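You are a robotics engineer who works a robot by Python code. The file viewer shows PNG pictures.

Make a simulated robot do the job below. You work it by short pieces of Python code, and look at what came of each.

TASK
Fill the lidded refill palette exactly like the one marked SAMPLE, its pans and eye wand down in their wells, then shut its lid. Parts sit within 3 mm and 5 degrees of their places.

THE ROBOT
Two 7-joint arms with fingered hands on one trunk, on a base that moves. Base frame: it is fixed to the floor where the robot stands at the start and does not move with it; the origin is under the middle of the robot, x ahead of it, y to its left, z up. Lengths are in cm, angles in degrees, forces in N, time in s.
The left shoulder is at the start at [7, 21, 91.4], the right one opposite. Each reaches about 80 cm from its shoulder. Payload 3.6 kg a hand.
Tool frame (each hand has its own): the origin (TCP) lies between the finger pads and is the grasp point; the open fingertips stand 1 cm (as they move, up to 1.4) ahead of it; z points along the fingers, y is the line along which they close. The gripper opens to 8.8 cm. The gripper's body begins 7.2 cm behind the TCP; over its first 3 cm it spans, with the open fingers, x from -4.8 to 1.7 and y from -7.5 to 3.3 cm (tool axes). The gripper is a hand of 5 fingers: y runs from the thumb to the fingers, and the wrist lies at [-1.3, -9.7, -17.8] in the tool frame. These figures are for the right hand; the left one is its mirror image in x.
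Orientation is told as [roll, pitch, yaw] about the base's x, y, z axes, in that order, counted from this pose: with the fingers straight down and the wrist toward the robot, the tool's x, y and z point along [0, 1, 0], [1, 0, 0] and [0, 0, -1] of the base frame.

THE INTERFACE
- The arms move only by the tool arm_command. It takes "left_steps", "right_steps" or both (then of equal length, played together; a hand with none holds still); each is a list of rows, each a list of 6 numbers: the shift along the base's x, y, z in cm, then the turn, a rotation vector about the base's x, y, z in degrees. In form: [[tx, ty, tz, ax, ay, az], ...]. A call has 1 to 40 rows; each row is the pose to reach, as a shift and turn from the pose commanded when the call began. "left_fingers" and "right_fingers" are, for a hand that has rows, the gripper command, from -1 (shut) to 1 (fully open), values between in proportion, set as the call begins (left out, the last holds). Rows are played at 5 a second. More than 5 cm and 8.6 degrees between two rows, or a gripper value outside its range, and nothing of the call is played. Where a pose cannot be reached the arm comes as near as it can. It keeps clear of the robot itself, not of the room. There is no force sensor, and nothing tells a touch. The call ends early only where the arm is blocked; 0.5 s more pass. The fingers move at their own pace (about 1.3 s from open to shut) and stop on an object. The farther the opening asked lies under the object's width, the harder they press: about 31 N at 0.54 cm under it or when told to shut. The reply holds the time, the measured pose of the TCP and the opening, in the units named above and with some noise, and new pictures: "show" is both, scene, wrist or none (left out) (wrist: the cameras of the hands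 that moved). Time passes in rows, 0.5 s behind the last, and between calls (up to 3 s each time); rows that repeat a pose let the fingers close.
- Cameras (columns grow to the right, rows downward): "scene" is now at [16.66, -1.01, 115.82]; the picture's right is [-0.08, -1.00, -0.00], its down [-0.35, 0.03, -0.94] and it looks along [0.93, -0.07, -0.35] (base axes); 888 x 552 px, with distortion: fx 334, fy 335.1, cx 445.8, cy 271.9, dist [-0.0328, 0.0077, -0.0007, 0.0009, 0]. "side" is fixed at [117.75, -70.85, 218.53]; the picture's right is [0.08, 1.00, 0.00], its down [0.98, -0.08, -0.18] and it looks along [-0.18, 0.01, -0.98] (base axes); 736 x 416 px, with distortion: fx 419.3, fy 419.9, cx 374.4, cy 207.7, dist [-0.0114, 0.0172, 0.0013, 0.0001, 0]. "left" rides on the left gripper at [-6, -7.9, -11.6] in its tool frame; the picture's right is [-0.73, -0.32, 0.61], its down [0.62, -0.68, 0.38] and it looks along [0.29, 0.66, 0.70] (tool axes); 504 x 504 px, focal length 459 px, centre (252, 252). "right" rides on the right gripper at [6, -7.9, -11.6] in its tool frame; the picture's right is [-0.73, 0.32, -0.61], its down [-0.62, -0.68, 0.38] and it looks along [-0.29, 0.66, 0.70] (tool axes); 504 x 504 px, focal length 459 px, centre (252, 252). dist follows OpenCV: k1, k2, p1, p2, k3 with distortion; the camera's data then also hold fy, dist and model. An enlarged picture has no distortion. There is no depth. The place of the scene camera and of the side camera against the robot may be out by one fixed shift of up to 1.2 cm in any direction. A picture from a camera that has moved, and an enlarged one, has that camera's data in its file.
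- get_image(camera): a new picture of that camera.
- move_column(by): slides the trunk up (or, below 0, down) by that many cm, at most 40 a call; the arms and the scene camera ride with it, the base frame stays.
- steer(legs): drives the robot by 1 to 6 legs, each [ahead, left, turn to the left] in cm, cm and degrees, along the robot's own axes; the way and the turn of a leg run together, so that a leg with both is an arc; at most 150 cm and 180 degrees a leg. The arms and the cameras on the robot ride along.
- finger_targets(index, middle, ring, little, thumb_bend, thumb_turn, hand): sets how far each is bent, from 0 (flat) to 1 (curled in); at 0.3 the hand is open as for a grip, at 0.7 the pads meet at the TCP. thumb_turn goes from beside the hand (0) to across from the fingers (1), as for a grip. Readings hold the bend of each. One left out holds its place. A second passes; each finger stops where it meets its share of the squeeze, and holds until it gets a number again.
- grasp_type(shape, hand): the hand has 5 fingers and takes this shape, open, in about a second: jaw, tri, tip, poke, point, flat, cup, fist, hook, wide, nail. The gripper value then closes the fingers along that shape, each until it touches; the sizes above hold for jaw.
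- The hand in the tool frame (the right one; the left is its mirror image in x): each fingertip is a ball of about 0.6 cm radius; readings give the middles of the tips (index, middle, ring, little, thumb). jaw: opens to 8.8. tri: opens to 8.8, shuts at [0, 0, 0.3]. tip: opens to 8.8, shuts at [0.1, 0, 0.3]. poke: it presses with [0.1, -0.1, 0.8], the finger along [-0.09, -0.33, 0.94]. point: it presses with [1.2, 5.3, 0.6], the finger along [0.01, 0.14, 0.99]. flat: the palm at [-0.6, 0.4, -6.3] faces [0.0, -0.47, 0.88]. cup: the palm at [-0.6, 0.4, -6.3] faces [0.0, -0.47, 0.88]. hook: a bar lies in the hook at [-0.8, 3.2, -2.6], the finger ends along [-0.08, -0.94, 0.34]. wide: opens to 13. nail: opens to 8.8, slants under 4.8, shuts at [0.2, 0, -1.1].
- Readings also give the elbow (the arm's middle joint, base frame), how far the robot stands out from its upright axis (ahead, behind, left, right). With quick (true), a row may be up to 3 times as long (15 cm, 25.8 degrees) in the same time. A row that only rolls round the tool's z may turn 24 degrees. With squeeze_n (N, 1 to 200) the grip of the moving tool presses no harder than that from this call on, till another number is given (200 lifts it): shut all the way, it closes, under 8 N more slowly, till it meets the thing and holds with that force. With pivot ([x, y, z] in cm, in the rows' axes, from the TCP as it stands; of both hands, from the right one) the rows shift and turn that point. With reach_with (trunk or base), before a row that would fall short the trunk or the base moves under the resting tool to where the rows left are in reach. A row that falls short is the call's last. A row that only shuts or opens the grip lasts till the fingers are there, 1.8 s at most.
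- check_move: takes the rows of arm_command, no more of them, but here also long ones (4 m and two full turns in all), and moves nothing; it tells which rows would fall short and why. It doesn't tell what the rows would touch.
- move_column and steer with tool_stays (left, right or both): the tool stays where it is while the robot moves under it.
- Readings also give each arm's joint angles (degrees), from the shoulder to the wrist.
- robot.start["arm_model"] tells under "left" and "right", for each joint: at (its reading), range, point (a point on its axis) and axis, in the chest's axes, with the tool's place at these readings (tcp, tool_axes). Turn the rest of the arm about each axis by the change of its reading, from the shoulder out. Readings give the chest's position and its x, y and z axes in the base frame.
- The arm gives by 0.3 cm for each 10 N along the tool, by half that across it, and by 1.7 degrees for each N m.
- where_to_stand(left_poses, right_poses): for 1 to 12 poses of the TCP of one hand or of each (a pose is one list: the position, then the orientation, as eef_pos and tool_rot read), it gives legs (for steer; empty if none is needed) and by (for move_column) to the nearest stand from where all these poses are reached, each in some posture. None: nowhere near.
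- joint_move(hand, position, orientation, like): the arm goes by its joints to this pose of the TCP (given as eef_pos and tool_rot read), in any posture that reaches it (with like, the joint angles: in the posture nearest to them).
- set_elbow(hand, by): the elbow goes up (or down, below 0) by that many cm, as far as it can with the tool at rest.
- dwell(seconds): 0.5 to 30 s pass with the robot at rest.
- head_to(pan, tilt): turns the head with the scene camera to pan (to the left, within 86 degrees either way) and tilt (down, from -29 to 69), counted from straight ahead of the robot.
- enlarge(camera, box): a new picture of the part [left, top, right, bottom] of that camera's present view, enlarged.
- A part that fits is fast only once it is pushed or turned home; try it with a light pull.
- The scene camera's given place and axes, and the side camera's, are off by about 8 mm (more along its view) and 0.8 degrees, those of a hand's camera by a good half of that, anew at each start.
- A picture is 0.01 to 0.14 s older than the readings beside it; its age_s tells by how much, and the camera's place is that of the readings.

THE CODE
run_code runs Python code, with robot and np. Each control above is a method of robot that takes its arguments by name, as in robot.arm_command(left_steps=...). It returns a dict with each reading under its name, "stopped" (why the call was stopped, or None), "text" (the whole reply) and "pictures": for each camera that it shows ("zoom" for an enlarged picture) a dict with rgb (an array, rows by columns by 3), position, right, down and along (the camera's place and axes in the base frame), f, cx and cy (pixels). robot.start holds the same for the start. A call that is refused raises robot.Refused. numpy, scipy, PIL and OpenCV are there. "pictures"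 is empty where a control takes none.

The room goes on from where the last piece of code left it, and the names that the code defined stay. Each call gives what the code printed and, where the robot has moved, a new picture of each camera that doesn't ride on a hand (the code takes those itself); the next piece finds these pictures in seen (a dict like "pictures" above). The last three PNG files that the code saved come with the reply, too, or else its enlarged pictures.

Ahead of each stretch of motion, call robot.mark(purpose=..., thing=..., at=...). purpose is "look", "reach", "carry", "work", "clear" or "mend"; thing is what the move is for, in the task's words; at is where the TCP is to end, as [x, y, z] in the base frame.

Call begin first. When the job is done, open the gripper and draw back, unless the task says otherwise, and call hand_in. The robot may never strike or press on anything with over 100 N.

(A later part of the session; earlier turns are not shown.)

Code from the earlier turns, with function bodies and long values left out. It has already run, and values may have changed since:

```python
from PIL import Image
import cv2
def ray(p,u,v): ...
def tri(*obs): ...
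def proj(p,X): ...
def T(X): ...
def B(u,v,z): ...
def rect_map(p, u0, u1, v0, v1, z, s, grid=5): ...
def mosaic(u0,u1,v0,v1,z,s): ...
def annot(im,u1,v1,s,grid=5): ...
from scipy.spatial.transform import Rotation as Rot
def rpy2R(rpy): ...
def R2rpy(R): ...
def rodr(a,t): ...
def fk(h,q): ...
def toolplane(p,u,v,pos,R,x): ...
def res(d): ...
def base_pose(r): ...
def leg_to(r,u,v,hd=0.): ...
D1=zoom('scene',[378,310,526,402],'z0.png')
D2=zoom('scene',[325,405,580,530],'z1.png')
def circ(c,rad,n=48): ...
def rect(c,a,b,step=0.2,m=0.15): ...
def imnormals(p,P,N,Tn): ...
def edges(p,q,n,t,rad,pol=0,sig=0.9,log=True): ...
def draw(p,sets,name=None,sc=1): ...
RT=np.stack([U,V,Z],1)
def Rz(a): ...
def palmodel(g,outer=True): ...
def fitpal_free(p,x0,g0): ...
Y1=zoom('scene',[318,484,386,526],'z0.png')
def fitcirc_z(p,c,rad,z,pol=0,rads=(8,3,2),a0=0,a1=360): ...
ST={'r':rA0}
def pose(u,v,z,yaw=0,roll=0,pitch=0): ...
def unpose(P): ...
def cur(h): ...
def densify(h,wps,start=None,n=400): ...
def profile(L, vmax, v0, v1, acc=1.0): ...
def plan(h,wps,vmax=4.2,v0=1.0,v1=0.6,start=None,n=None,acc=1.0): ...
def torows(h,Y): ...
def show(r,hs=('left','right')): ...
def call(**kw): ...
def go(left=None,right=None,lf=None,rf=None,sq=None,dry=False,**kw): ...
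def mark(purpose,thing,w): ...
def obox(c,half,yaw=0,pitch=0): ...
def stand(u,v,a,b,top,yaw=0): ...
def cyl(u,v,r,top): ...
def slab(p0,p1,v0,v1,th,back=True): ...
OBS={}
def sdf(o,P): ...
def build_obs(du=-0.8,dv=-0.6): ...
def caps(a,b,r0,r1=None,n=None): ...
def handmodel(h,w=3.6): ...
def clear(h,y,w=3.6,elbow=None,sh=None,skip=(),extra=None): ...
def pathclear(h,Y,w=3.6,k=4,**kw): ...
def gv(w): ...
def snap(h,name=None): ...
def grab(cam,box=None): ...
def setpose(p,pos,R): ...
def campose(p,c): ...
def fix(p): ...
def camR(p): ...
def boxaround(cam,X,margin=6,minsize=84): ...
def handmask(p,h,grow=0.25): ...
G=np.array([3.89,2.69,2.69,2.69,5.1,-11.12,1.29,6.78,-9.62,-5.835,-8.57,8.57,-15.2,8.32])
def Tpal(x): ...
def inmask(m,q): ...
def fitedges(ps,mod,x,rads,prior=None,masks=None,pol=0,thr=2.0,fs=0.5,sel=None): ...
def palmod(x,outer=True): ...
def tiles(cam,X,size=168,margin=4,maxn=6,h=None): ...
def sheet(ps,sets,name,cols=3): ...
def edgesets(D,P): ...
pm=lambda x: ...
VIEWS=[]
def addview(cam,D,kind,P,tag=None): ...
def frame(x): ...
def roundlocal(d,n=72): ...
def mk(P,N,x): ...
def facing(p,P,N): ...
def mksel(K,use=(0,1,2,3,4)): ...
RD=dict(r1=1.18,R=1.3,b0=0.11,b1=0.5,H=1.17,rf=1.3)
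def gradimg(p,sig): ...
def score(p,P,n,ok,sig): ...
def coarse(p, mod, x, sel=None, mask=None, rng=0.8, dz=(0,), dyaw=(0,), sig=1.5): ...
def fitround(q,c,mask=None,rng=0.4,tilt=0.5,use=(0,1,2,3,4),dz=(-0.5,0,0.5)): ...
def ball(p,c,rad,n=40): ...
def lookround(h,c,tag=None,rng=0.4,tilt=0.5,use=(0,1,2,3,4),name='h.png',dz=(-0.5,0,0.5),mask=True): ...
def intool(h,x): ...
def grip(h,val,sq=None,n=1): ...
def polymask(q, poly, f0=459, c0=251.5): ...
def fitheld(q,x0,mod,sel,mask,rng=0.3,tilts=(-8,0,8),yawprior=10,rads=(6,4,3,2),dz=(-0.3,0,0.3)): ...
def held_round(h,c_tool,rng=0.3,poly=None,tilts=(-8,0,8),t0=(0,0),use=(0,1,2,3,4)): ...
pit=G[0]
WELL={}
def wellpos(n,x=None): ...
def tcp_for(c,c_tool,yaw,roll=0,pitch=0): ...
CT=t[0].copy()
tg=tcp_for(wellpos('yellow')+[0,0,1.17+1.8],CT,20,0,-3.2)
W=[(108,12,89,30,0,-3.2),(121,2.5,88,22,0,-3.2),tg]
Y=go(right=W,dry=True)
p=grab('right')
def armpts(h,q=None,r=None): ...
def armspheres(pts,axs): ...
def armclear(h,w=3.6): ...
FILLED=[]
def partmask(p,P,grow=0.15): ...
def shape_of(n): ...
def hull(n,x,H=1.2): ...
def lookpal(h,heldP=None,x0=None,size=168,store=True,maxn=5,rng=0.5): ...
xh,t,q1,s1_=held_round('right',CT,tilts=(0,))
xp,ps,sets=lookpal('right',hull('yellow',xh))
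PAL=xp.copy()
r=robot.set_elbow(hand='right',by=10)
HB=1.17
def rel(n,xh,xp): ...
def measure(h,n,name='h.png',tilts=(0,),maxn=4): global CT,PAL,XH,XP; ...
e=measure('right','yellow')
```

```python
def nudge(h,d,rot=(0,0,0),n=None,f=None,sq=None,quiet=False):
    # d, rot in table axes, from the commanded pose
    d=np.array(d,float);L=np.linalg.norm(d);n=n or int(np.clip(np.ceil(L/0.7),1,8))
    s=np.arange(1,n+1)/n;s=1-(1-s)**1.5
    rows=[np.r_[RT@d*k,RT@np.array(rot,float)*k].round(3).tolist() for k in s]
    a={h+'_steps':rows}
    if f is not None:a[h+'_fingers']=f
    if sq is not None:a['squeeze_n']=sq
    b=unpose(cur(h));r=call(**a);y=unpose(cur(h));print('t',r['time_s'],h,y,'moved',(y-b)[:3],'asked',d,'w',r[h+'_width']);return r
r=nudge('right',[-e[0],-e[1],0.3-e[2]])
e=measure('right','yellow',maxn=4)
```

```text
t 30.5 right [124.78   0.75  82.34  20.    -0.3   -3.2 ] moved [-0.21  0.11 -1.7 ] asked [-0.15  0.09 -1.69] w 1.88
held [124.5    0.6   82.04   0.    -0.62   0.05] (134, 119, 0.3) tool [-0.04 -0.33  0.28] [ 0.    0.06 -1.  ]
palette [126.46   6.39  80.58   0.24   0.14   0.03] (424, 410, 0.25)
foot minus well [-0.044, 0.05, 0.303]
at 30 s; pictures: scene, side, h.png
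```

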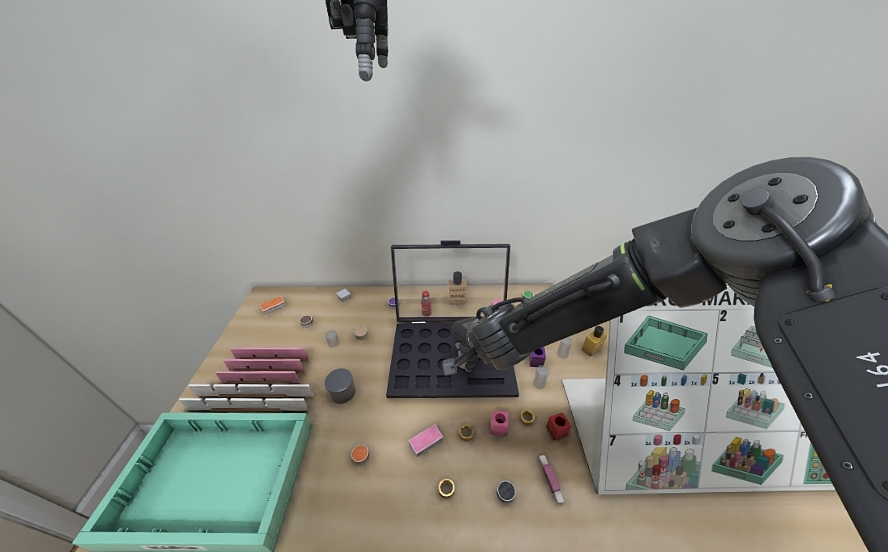

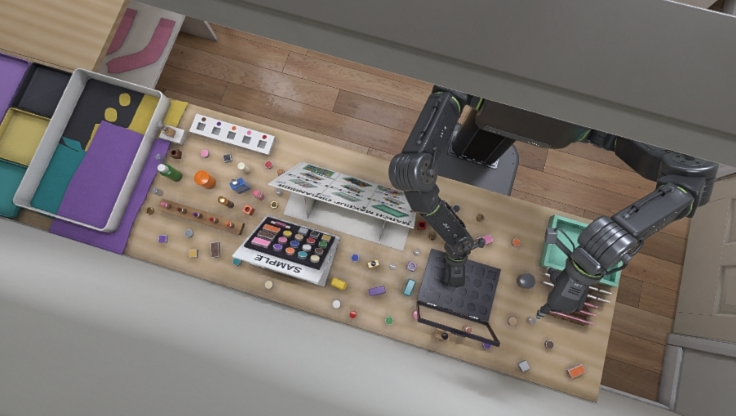

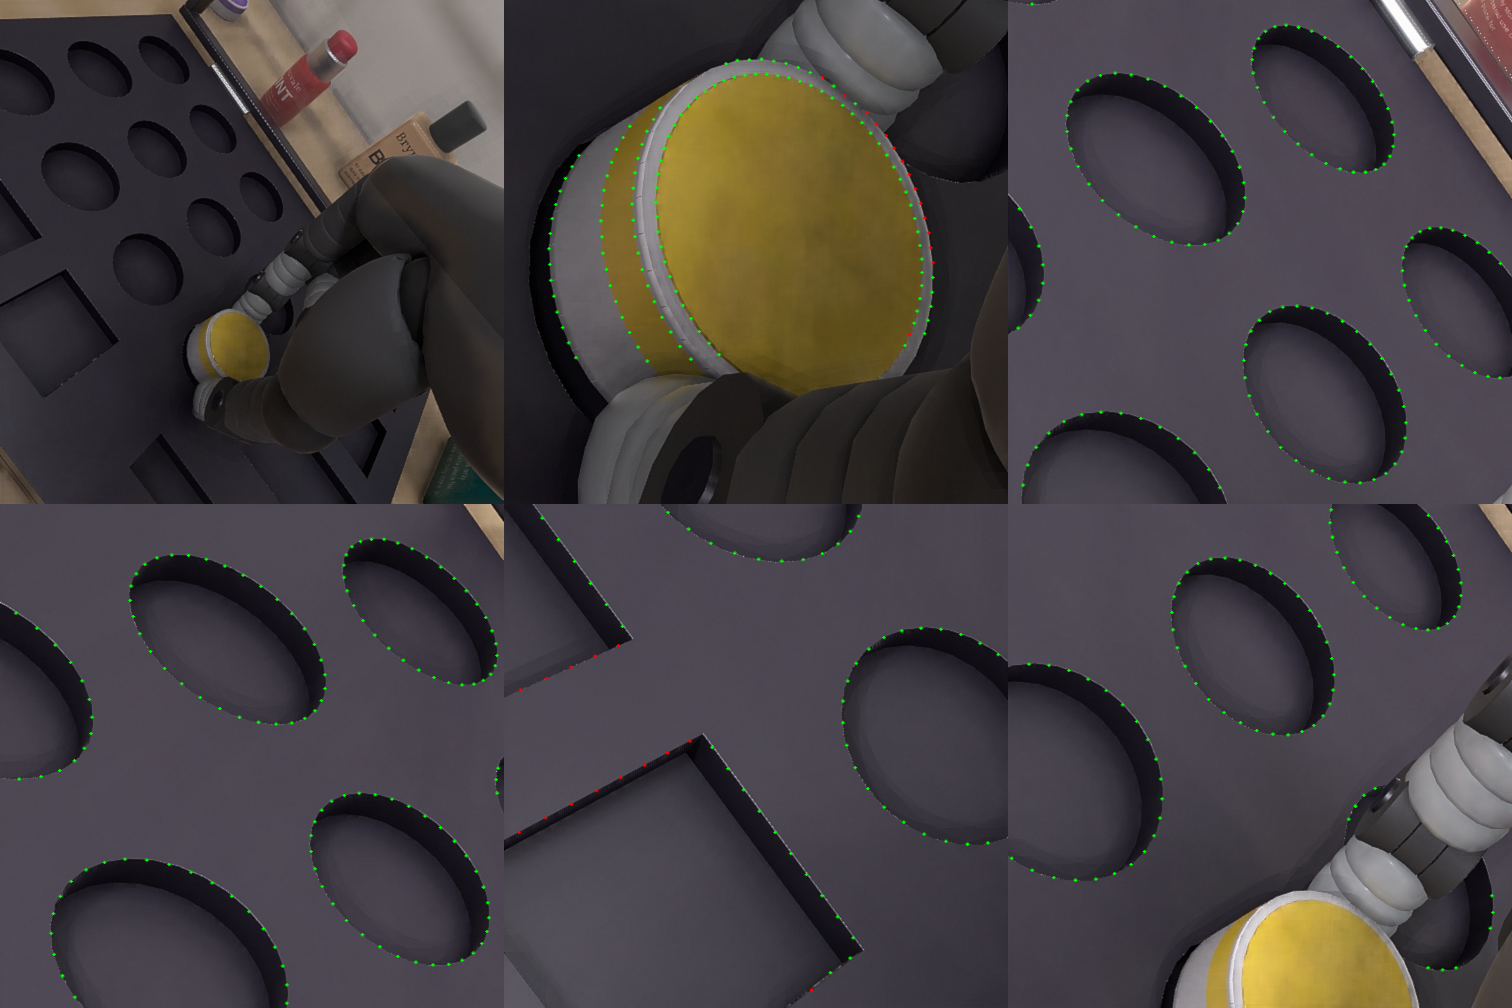

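```python
def rows_call(h,ds,f=None,sq=None,rot=None):
    rows=[np.r_[RT@np.array(d[:3],float),RT@np.array(d[3:] if len(d)>3 else [0,0,0],float)].round(3).tolist() for d in ds];a={h+'_steps':rows}
    if f is not None:a[h+'_fingers']=f
    if sq is not None:a['squeeze_n']=sq
    b=unpose(cur(h));r=call(**a);y=unpose(cur(h));print('t',r['time_s'],h,y,'moved',(y-b)[:3],'asked',np.array(ds[-1]),'w',r[h+'_width']);return r
r=rows_call('right',[(-e[0],-e[1],-0.15),(-e[0],-e[1],-0.3),(-e[0],-e[1],-0.5)])
e=measure('right','yellow',maxn=4)
```

```text
t 31.5 right [124.77   0.67  82.19  20.    -0.3   -3.2 ] moved [-0.01 -0.08 -0.15] asked [ 0.04 -0.05 -0.5 ] w 1.89
held [124.59   0.59  81.95   0.    -0.74   0.73] (135, 122, 0.31) tool [-0.01 -0.21  0.22] [ 0.    0.07 -1.  ]
palette [126.53   6.47  80.63   0.22   0.08   0.02] (367, 353, 0.25)
foot minus well [-0.034, -0.056, 0.162]
at 31 s; pictures: scene, side, h.png
```

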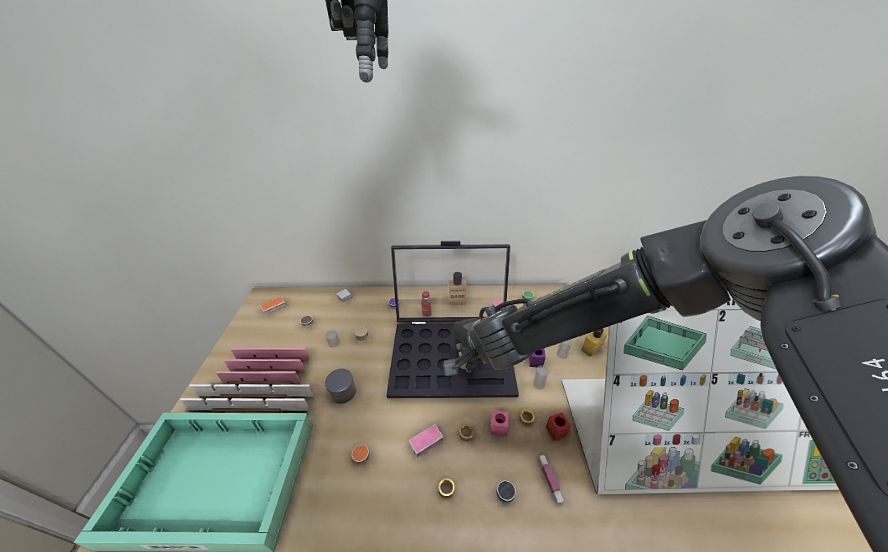

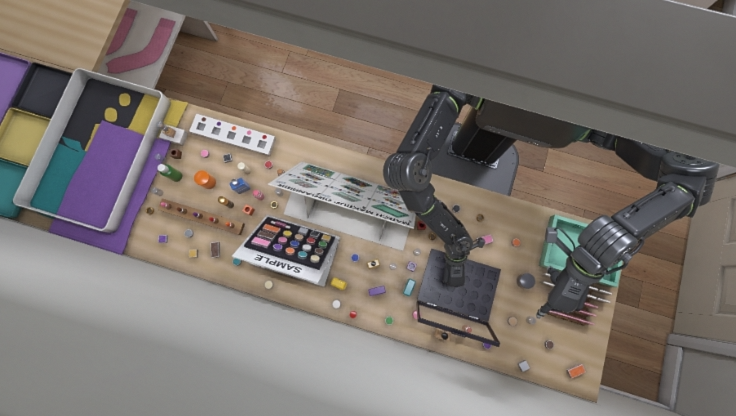

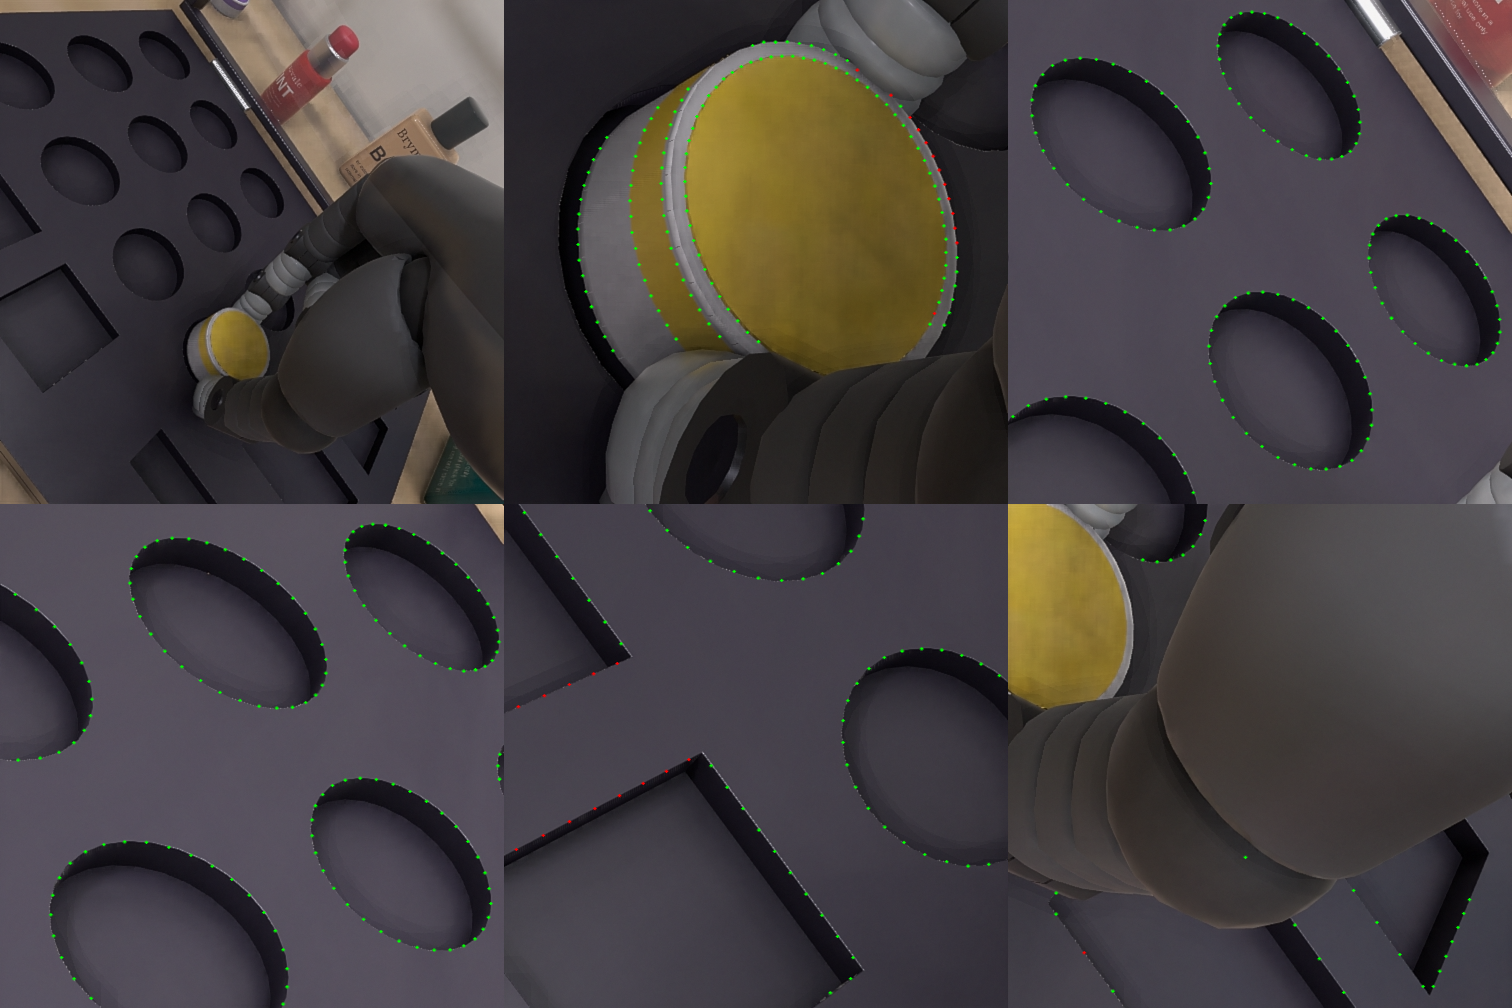

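```python
def adopt(p,cam):
    q={k:v for k,v in p.items() if not isinstance(k,tuple)};q['cx']-=0.5;q['cy']-=0.5;q['cam']=cam
    q['Rn']=Rot.from_matrix(np.stack([p['right'],p['down'],p['along']],1)).as_matrix();q['pn']=np.array(p['position'],float);return fix(q)
d1,d2,y1=adopt(D1,'scene'),adopt(D2,'scene'),adopt(Y1,'scene')
x,D,st=fitedges([d1],pm,[126.61,5.47,81.28,-0.6,-0.5,0],(3,2));print(np.round(x,3).tolist(),st);xs_=x
o,Rp=Tpal(xs_)
def inpal(p,u,v,axis,val):
    a,d=ray(p,u,v);a=Rp.T@(a-o);d=Rp.T@d;return a+d*(val-a[axis])/d[axis]
col=d1['rgb'][485:535,300:600].astype(float).mean((1,2));print(np.round(col,0).tolist())
for u in (300,600):
    c_=d1['rgb'][485:535,u-15:u+15].astype(float).mean((1,2));g_=np.diff(c_);i=np.argmax(g_);vb=485+i+0.5+0.5*(g_[i-1]-g_[i+1])/(g_[i-1]-2*g_[i]+g_[i+1])
    j=np.argmin(g_[:24]);print(u,vb,485+j+.5,inpal(d1,u,485+j+.5,2,0),inpal(d1,u,vb,0,-8.57))
P,N,K=roundlocal(RD);mod=lambda x:mk(P,N,np.r_[x,xs_[3:]])
for q,c in((y1,[101.15,16.62,81.2]),(d2,[101.15,16.62,81.2]),(d2,[108.25,16.67,81.2]),(d2,[102.73,-5.05,81.2])):
    for use in((0,),(0,1,2,3,4)):
        x,D,st=fitedges([q],mod,c,(3,2,1.5),sel=mksel(K,use),thr=1);print(use,Rp.T@(B(*x)-o),st)
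print(r['right_fingertips'])
```

```text
[126.596, 5.456, 81.268, -0.621, -0.538, 0.028] (664, 664, 0.15)
[55.0, 55.0, 55.0, 55.0, 55.0, 55.0, 55.0, 55.0, 55.0, 55.0, 55.0, 55.0, 55.0, 54.0, 54.0, 57.0, 56.0, 52.0, 43.0, 40.0, 40.0, 40.0, 39.0, 39.0, 39.0, 38.0, 37.0, 36.0, 34.0, 33.0, 32.0, 29.0, 28.0, 36.0, 49.0, 66.0, 69.0, 71.0, 82.0, 95.0, 106.0, 109.0, 110.0, 111.0, 112.0, 114.0, 115.0, 116.0, 117.0, 118.0]
300 520.0153360396932 503.5 [-8.58  0.82  0.  ] [-8.57  0.86 -0.9 ]
600 517.0963901689709 500.5 [-8.58 -8.06 -0.  ] [-8.57 -8.11 -0.89]
(0,) [-25.63  10.83   0.23] (72, 72, 0.13)
(0, 1, 2, 3, 4) [-25.58  10.88   0.08] (178, 175, 0.3)
(0,) [-25.54  10.9   -0.06] (72, 72, 0.11)
(0, 1, 2, 3, 4) [-25.5   10.94  -0.18] (165, 163, 0.18)
(0,) [-19.78  10.27   2.93] (70, 63, 0.28)
(0, 1, 2, 3, 4) [-18.35  11.13  -0.2 ] (150, 148, 0.15)
(0,) [-24.76 -10.32   2.88] (66, 60, 0.27)
(0, 1, 2, 3, 4) [-23.97 -10.66   0.4 ] (122, 101, 0.46)
[[0.0, 1.14, 0.49], [-0.73, -0.38, -4.7], [-2.12, -0.53, -5.23], [-3.11, -0.59, -5.7], [0.01, -2.31, 0.26]]
at 31 s; pictures: none, as the robot has not moved
```

```python
r=rows_call('right',[(0.01,0.02,0.3)])
e=measure('right','yellow',maxn=4)
```

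```text
t 32.1 right [124.75   0.54  82.34  19.9   -0.3   -3.2 ] moved [-0.02 -0.12  0.15] asked [0.01 0.02 0.3 ] w 1.88
held [124.75   0.5   81.97   0.    -0.7    0.39] (136, 123, 0.35) tool [-0.04 -0.04  0.37] [ 0.    0.07 -1.  ]
palette [126.6    6.34  80.64   0.38   0.08  -0.03] (361, 339, 0.26)
foot minus well [0.046, -0.015, 0.164]
at 32 s; pictures: scene, side, h.png
```

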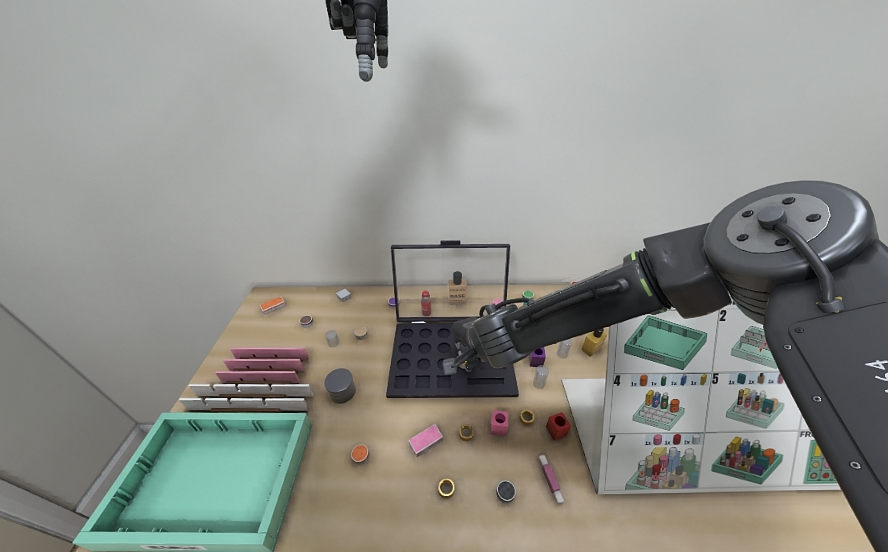

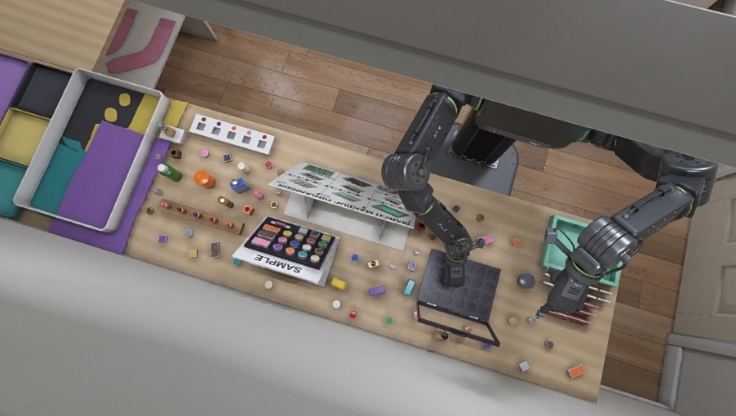

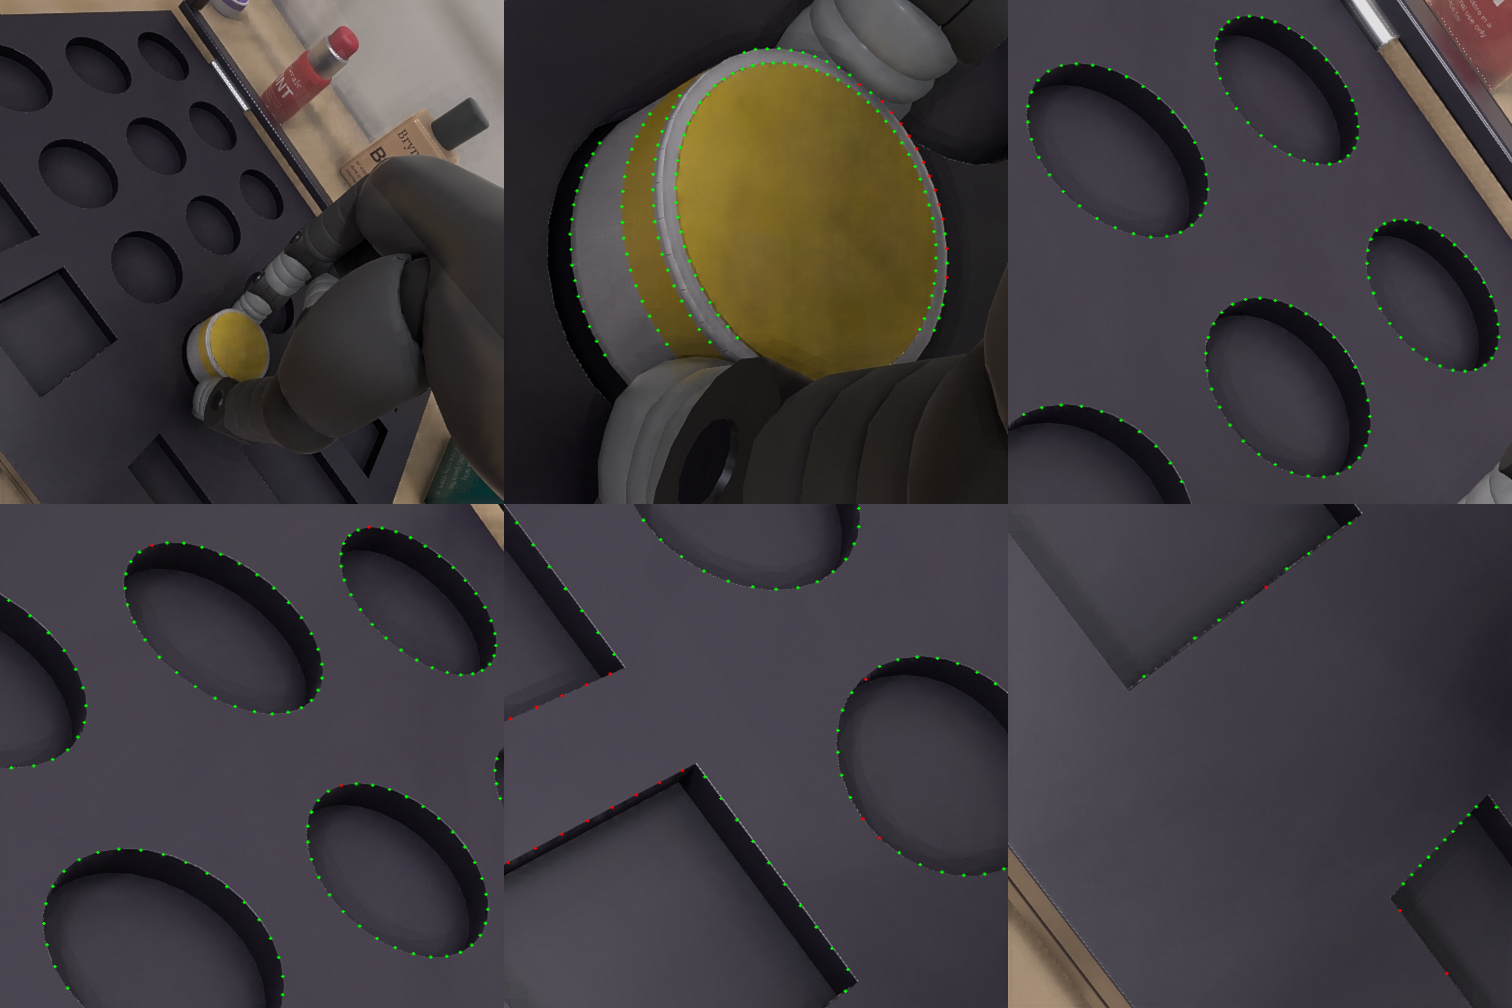

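```python
a=grab('scene',[425,335,505,385]);b=grab('right',[160,330,260,430]);c_=grab('side',[425,255,495,295])
Image.fromarray(a['rgb']).save('z0.png');Image.fromarray(cv2.resize(np.clip(b['rgb'].astype(float)**0.7*6,0,255).astype(np.uint8),None,fx=2,fy=2)).save('z1.png');Image.fromarray(c_['rgb']).save('z2.png')
for v in VIEWS:
    if v['kind']=='pal':
        p_=v['D'][0][0];print(T(p_['pn']))
print(r['right_fingertips'],r['right_bend'])
```

```text
[100.92   0.6  118.95]
[114.96   3.29  95.11]
[114.95   3.29  95.13]
[114.63   3.49  93.44]
[114.7    3.46  93.35]
[114.9    3.37  93.39]
[[0.0, 1.14, 0.49], [-0.73, -0.38, -4.7], [-2.12, -0.53, -5.23], [-3.11, -0.59, -5.7], [0.01, -2.31, 0.26]] [0.64, 0.98, 0.99, 1.0, 0.55, 1.0]
at 32 s; pictures: z0.png, z1.png, z2.png
```

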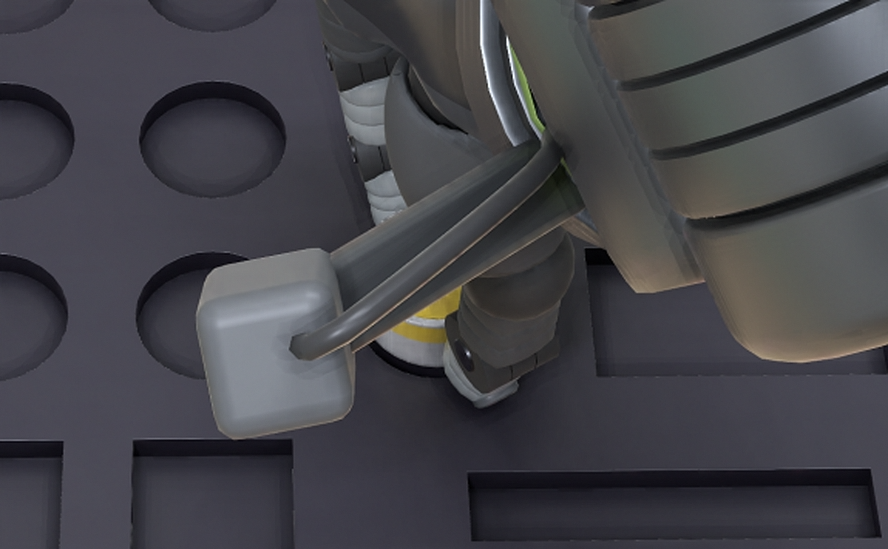

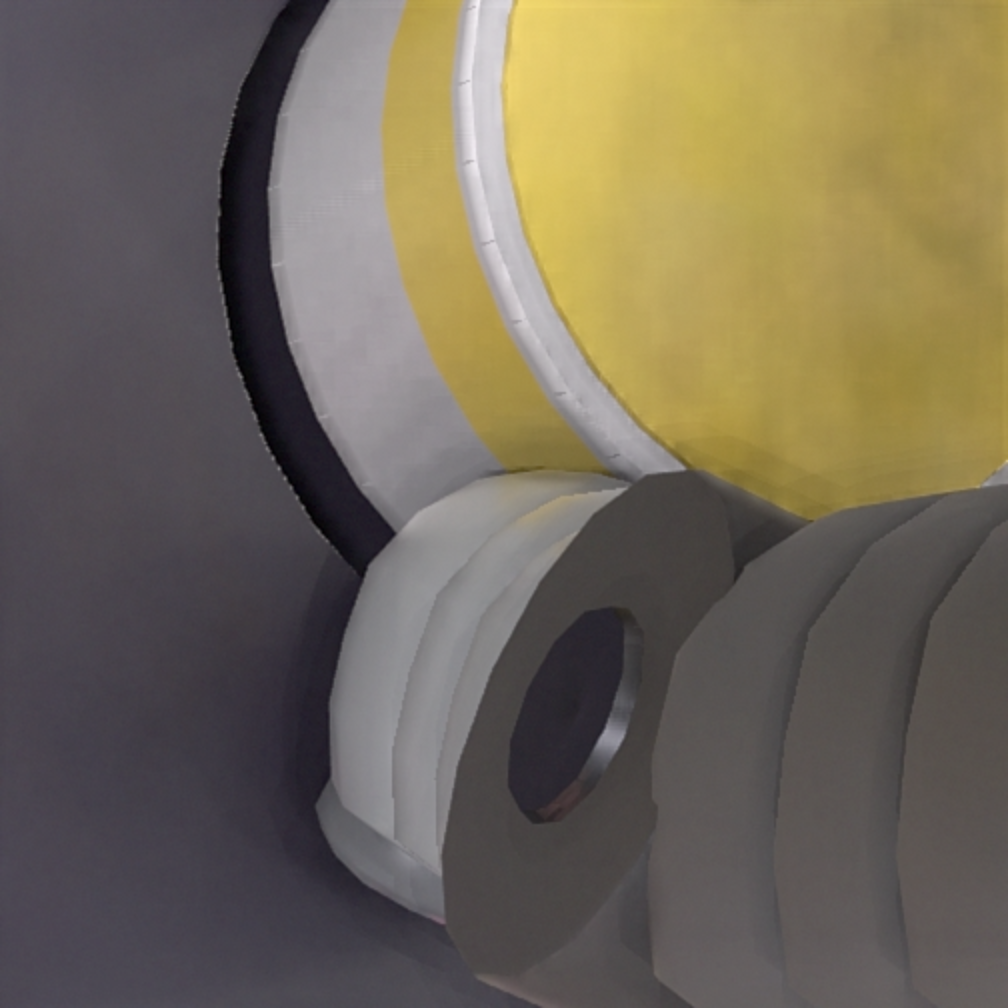

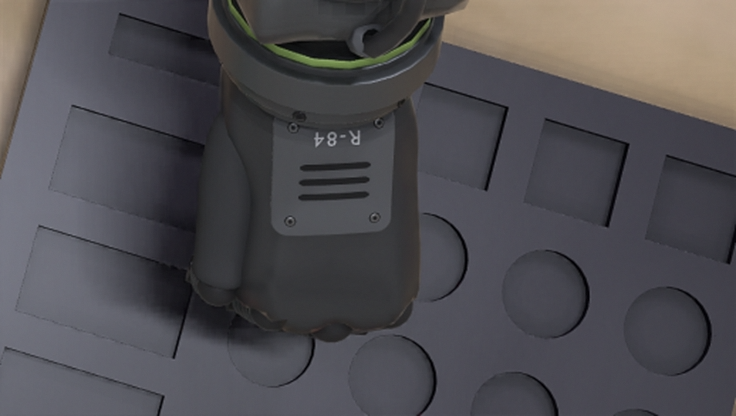

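```python
p=grab('right');o,Rp=Tpal(XP);oh,Rh=frame(XH)
pts=np.array([(331,740),(333,660),(345,610),(365,570),(405,522),(450,492),(500,474),(560,471)])/2
def circfit(pts):
    A=np.c_[2*pts,np.ones(len(pts))];s=np.linalg.lstsq(A,(pts**2).sum(1),rcond=None)[0];return s[:2],np.sqrt(s[2]+s[:2]@s[:2])
c,rad=circfit(pts);print(c,rad)
a0,d=ray(b,*c)
for t_ in np.arange(13.2,15.3,0.25):
    X=a0+d*t_;L=Rp.T@(X-oh);dep=(X-b['position'])@b['along']
    print(round(t_,2),'radial',round(np.hypot(*L[:2]),2),'angle',round(np.degrees(np.arctan2(L[1],L[0]))%360-180),'above palette',round((Rp.T@(X-o))[2],2),'ball r',round(rad/b['f']*dep*0.97,2))
# scene view of the same thumb
x,D,st=fitedges([a],pm,xs_,(8,4,2),masks=[handmask(a,'right',0.5)],prior=lambda x:(x-xs_)/[.2,.2,.2,.1,.1,.1]);print(x,st)
oa,Ra=Tpal(x)
for t_ in np.arange(13.2,15.3,0.25):
    X=Ra@(Rp.T@(a0+d*t_-o))+oa;print(round(t_,2),proj(a,X)[0],0.66*a['f']/((X-a['position'])@a['along']))
Pw=circ(WELL['yellow'],1.345)[0]@Ra.T+oa
Ph=(mk(*roundlocal(RD)[:2],XH)[0]-o)@Rp@Ra.T+oa
draw(a,[(proj(a,Pw),(0,255,0)),(proj(a,Ph[-72:]),(255,0,0)),(proj(a,Ph[:72]),(0,0,255))],'z0.png',2)
```

```text
[275.62 346.15] 111.59272670702582
13.2 radial 2.6 angle 6 above palette 2.21 ball r 0.59
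13.45 radial 2.47 angle 8 above palette 2.01 ball r 0.6
13.7 radial 2.34 angle 10 above palette 1.81 ball r 0.61
13.95 radial 2.22 angle 12 above palette 1.61 ball r 0.62
14.2 radial 2.1 angle 15 above palette 1.41 ball r 0.63
14.45 radial 1.98 angle 17 above palette 1.21 ball r 0.64
14.7 radial 1.87 angle 20 above palette 1.01 ball r 0.65
14.95 radial 1.77 angle 24 above palette 0.81 ball r 0.66
15.2 radial 1.67 angle 28 above palette 0.61 ball r 0.68
[126.66   5.43  81.22  -0.61  -0.49   0.07] (106, 105, 0.21)
13.2 [461.91 356.85] 39.732471922654206
13.45 [464.78 357.21] 39.58140500605492
13.7 [467.63 357.56] 39.43148248205244
13.95 [470.46 357.92] 39.28269139586493
14.2 [473.27 358.27] 39.135018987510236
14.45 [476.06 358.61] 38.988452688158105
14.7 [478.82 358.96] 38.84298011656411
14.95 [481.57 359.3 ] 38.698589075583044
15.2 [484.29 359.64] 38.55526754875984
at 32 s; pictures: z0.png
```

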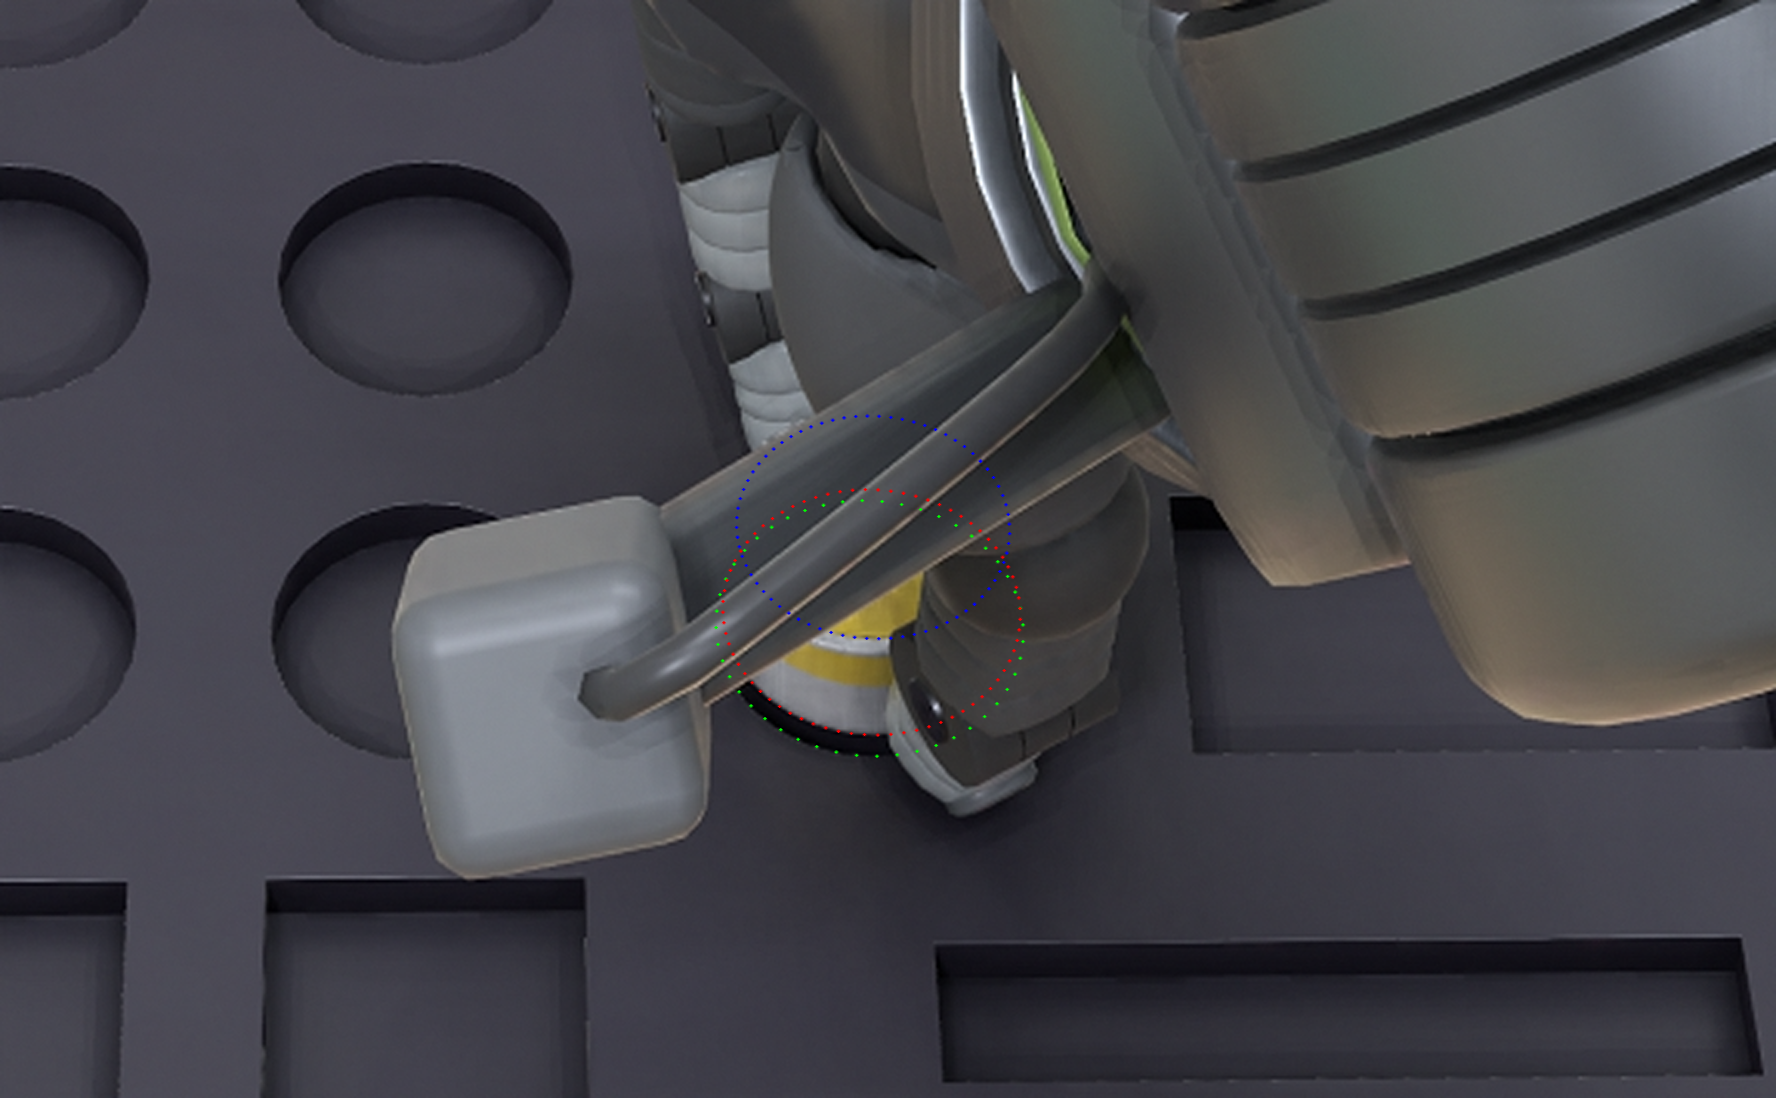

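```python
r=rows_call('right',[(-0.08,0.025,0.03)])
e=measure('right','yellow',maxn=3)
```

```text
t 32.8 right [124.63   0.67  82.17  19.9   -0.4   -3.2 ] moved [-0.12  0.12 -0.17] asked [-0.08  0.03  0.03] w 1.91
held [124.57   0.41  81.91   0.    -1.03   0.44] (134, 124, 0.32) tool [-0.22 -0.16  0.25] [ 0.01  0.07 -1.  ]
palette [126.55   6.24  80.57   0.2    0.11   0.02] (346, 328, 0.26)
foot minus well [-0.059, -0.015, 0.184]
at 33 s; pictures: scene, side, h.png
```

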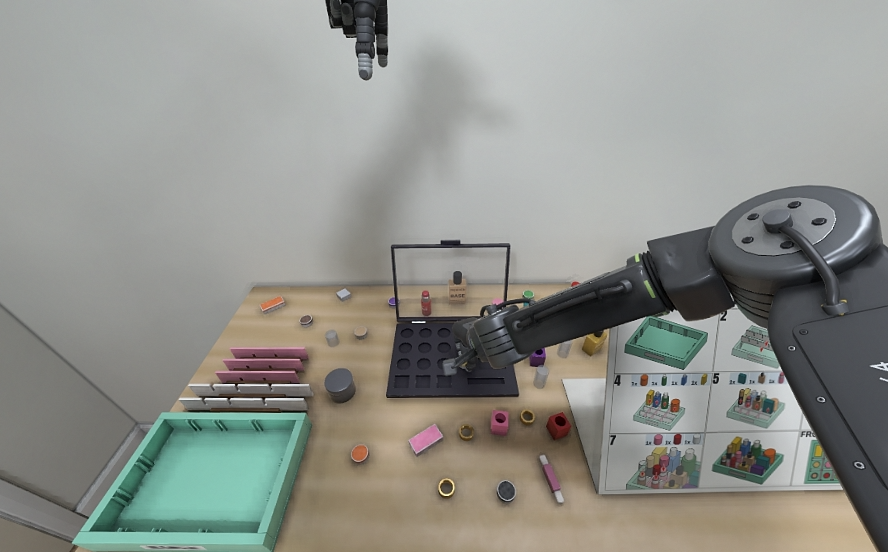

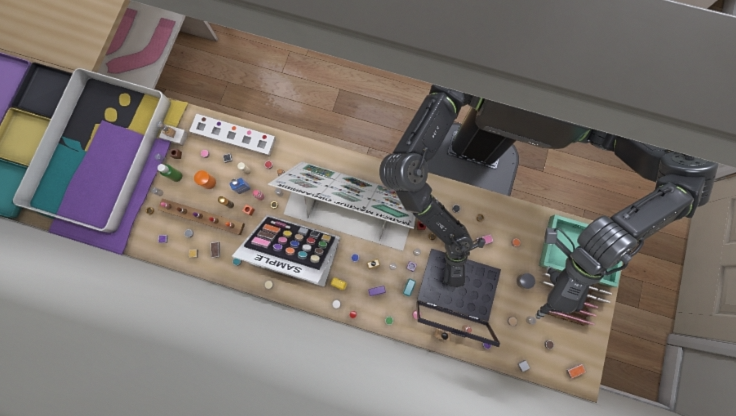

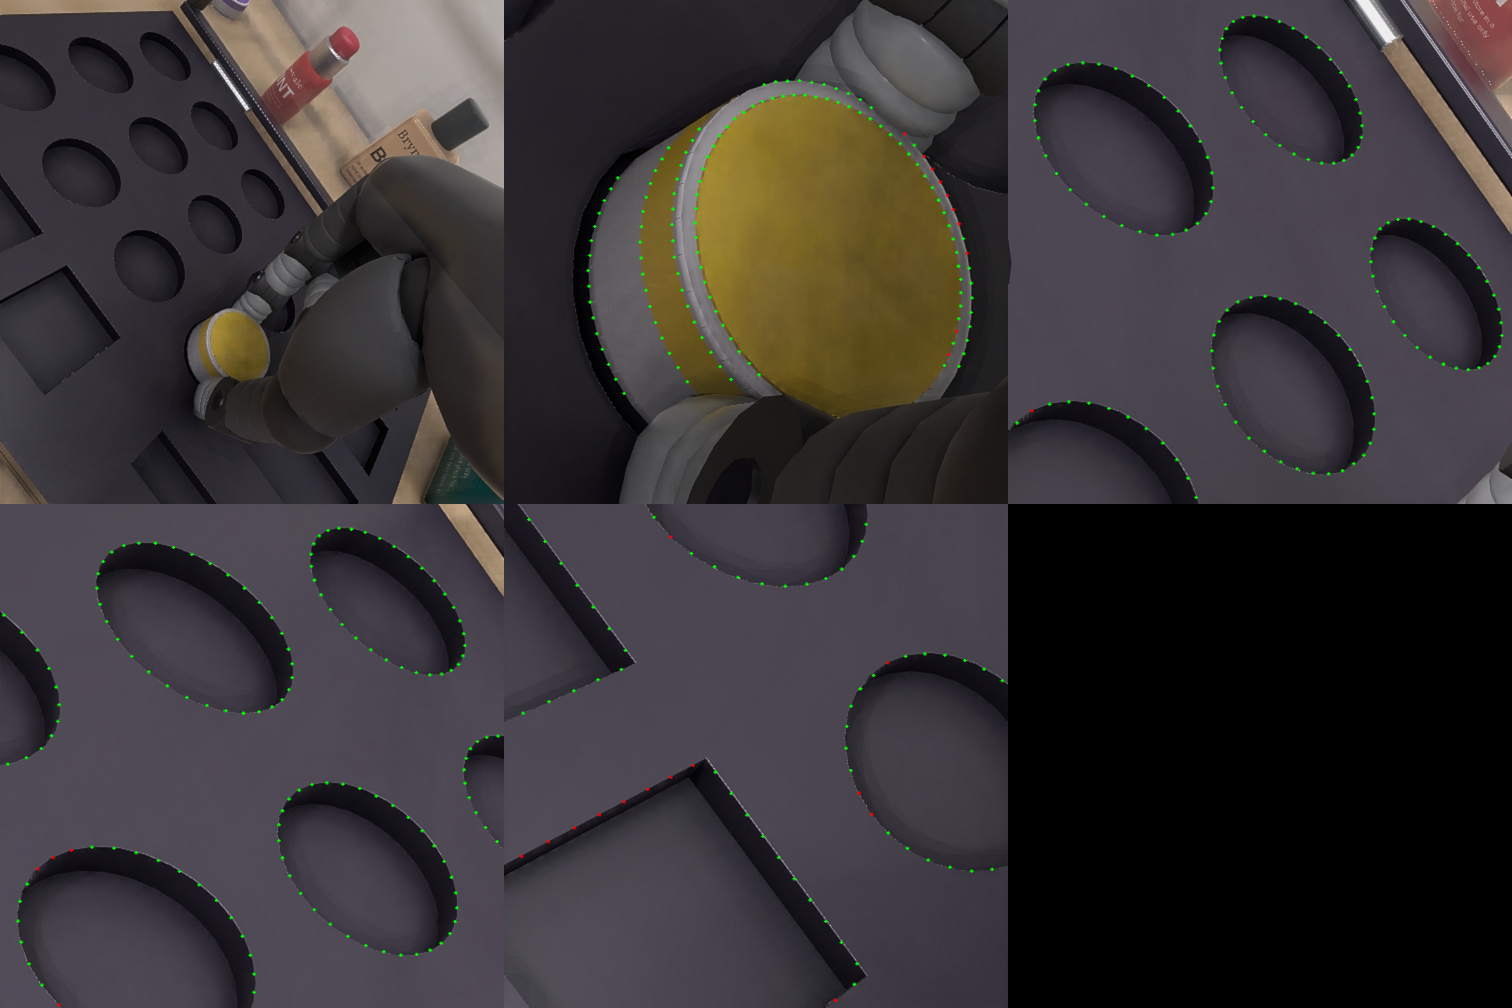

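```python
armclear('right',2.4)
mark('clear','yellow round pan',(124.7,0.6,82.2))
r=grip('right',gv(4.2))
p=grab('right');q=grab('right',[150,290,290,430]);sheet([p,q],[[],[]],'h.png')
```

```text
right arm [(3.2, 'card', 'fore'), (10.6, 'card', 'elbow')] hand [(0.64, 'palette', 'index'), (2.64, 'table', 'index'), (7.96, 'tealbox', 'curled')]
t 34.9 w 4.41 tips [0.03, 2.64, 0.3] [-0.05, -2.77, 0.24] [124.61   0.68  82.21  19.9   -0.4   -3.2 ]
at 35 s; pictures: scene, side, h.png
```

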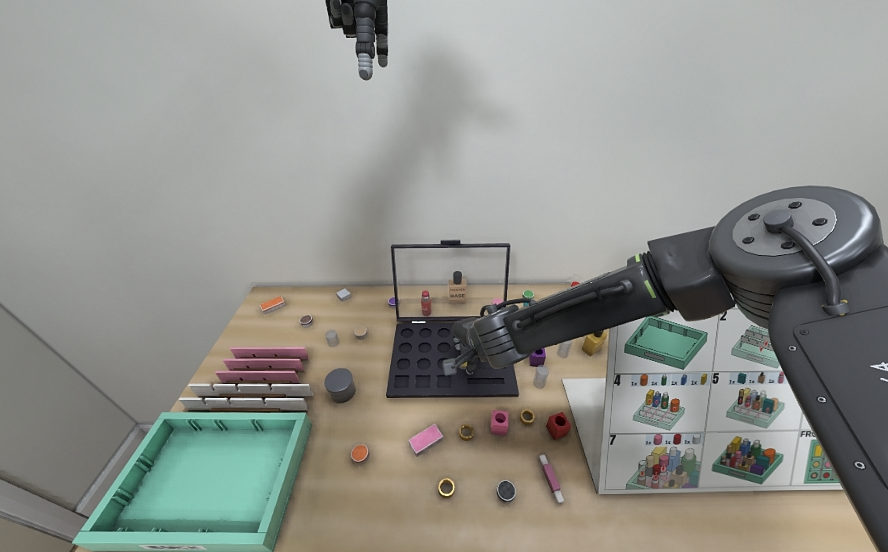

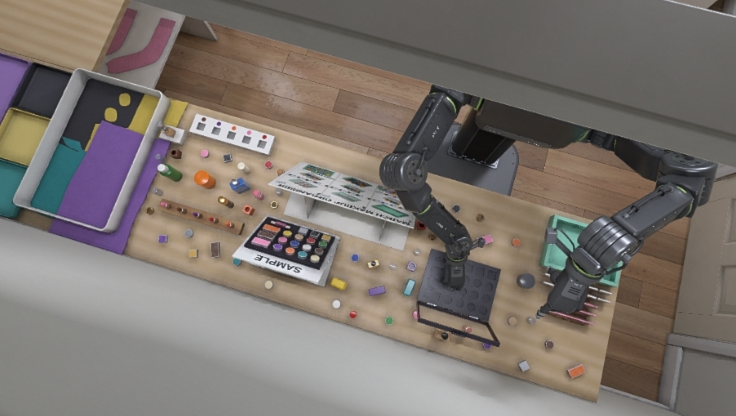

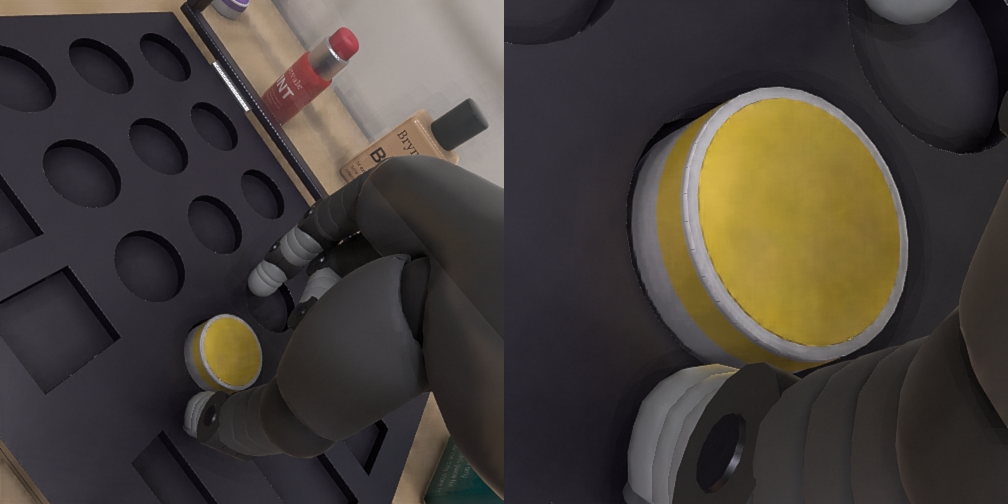

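```python
thumbR2=[(182,410),(186,388),(230,387),(272,378),(280,345),(300,315),(504,150),(504,504),(182,504)]
P,N,K=roundlocal(RD);mod=lambda x:mk(P,N,x)
q=grab('right',[178,304,272,398])
xh,D,st=fitheld(q,np.r_[wellpos('yellow')+[0,0,0.75],0,0,0],mod,mksel(K,(0,2,3)),polymask(q,thumbR2),0.3)
xp,ps,sets=lookpal('right',hull('yellow',xh),maxn=4)
print(xh,st,rel('yellow',xh,xp))
# well depth from the far walls
o,Rp=Tpal(xp)
def wmod(x):
    S=[circ(WELL[n]-[0,0,x[0]],G[1]/2) for n in('red','tan','white','blue','teal')];P=np.vstack([s[0] for s in S]);N=np.vstack([s[1] for s in S]);return P@Rp.T+o,N@Rp.T,np.cross([0,0,1],N)@Rp.T
for d0 in(0.35,0.4,0.45):
    x,D2_,st=fitedges(ps,wmod,[d0],(4,2),sel=lambda p,P,N:facing(p,P,N)<-0.4);print('depth',x,st)
sheet([q]+ps[:2],edgesets(D,mod(xh)[0])+edgesets(D2_,wmod(x)[0])[:2],'h.png')
```

```text
palette [126.57   6.25  80.56   0.21   0.11   0.02] (448, 429, 0.27)
[124.68   0.33  81.35   0.    -0.02  -0.28] (112, 112, 0.22) [ 0.04 -0.08 -0.37]
depth [0.33] (35, 21, 0.64)
depth [0.48] (134, 134, 0.12)
depth [0.48] (134, 134, 0.12)
at 35 s; pictures: h.png
```

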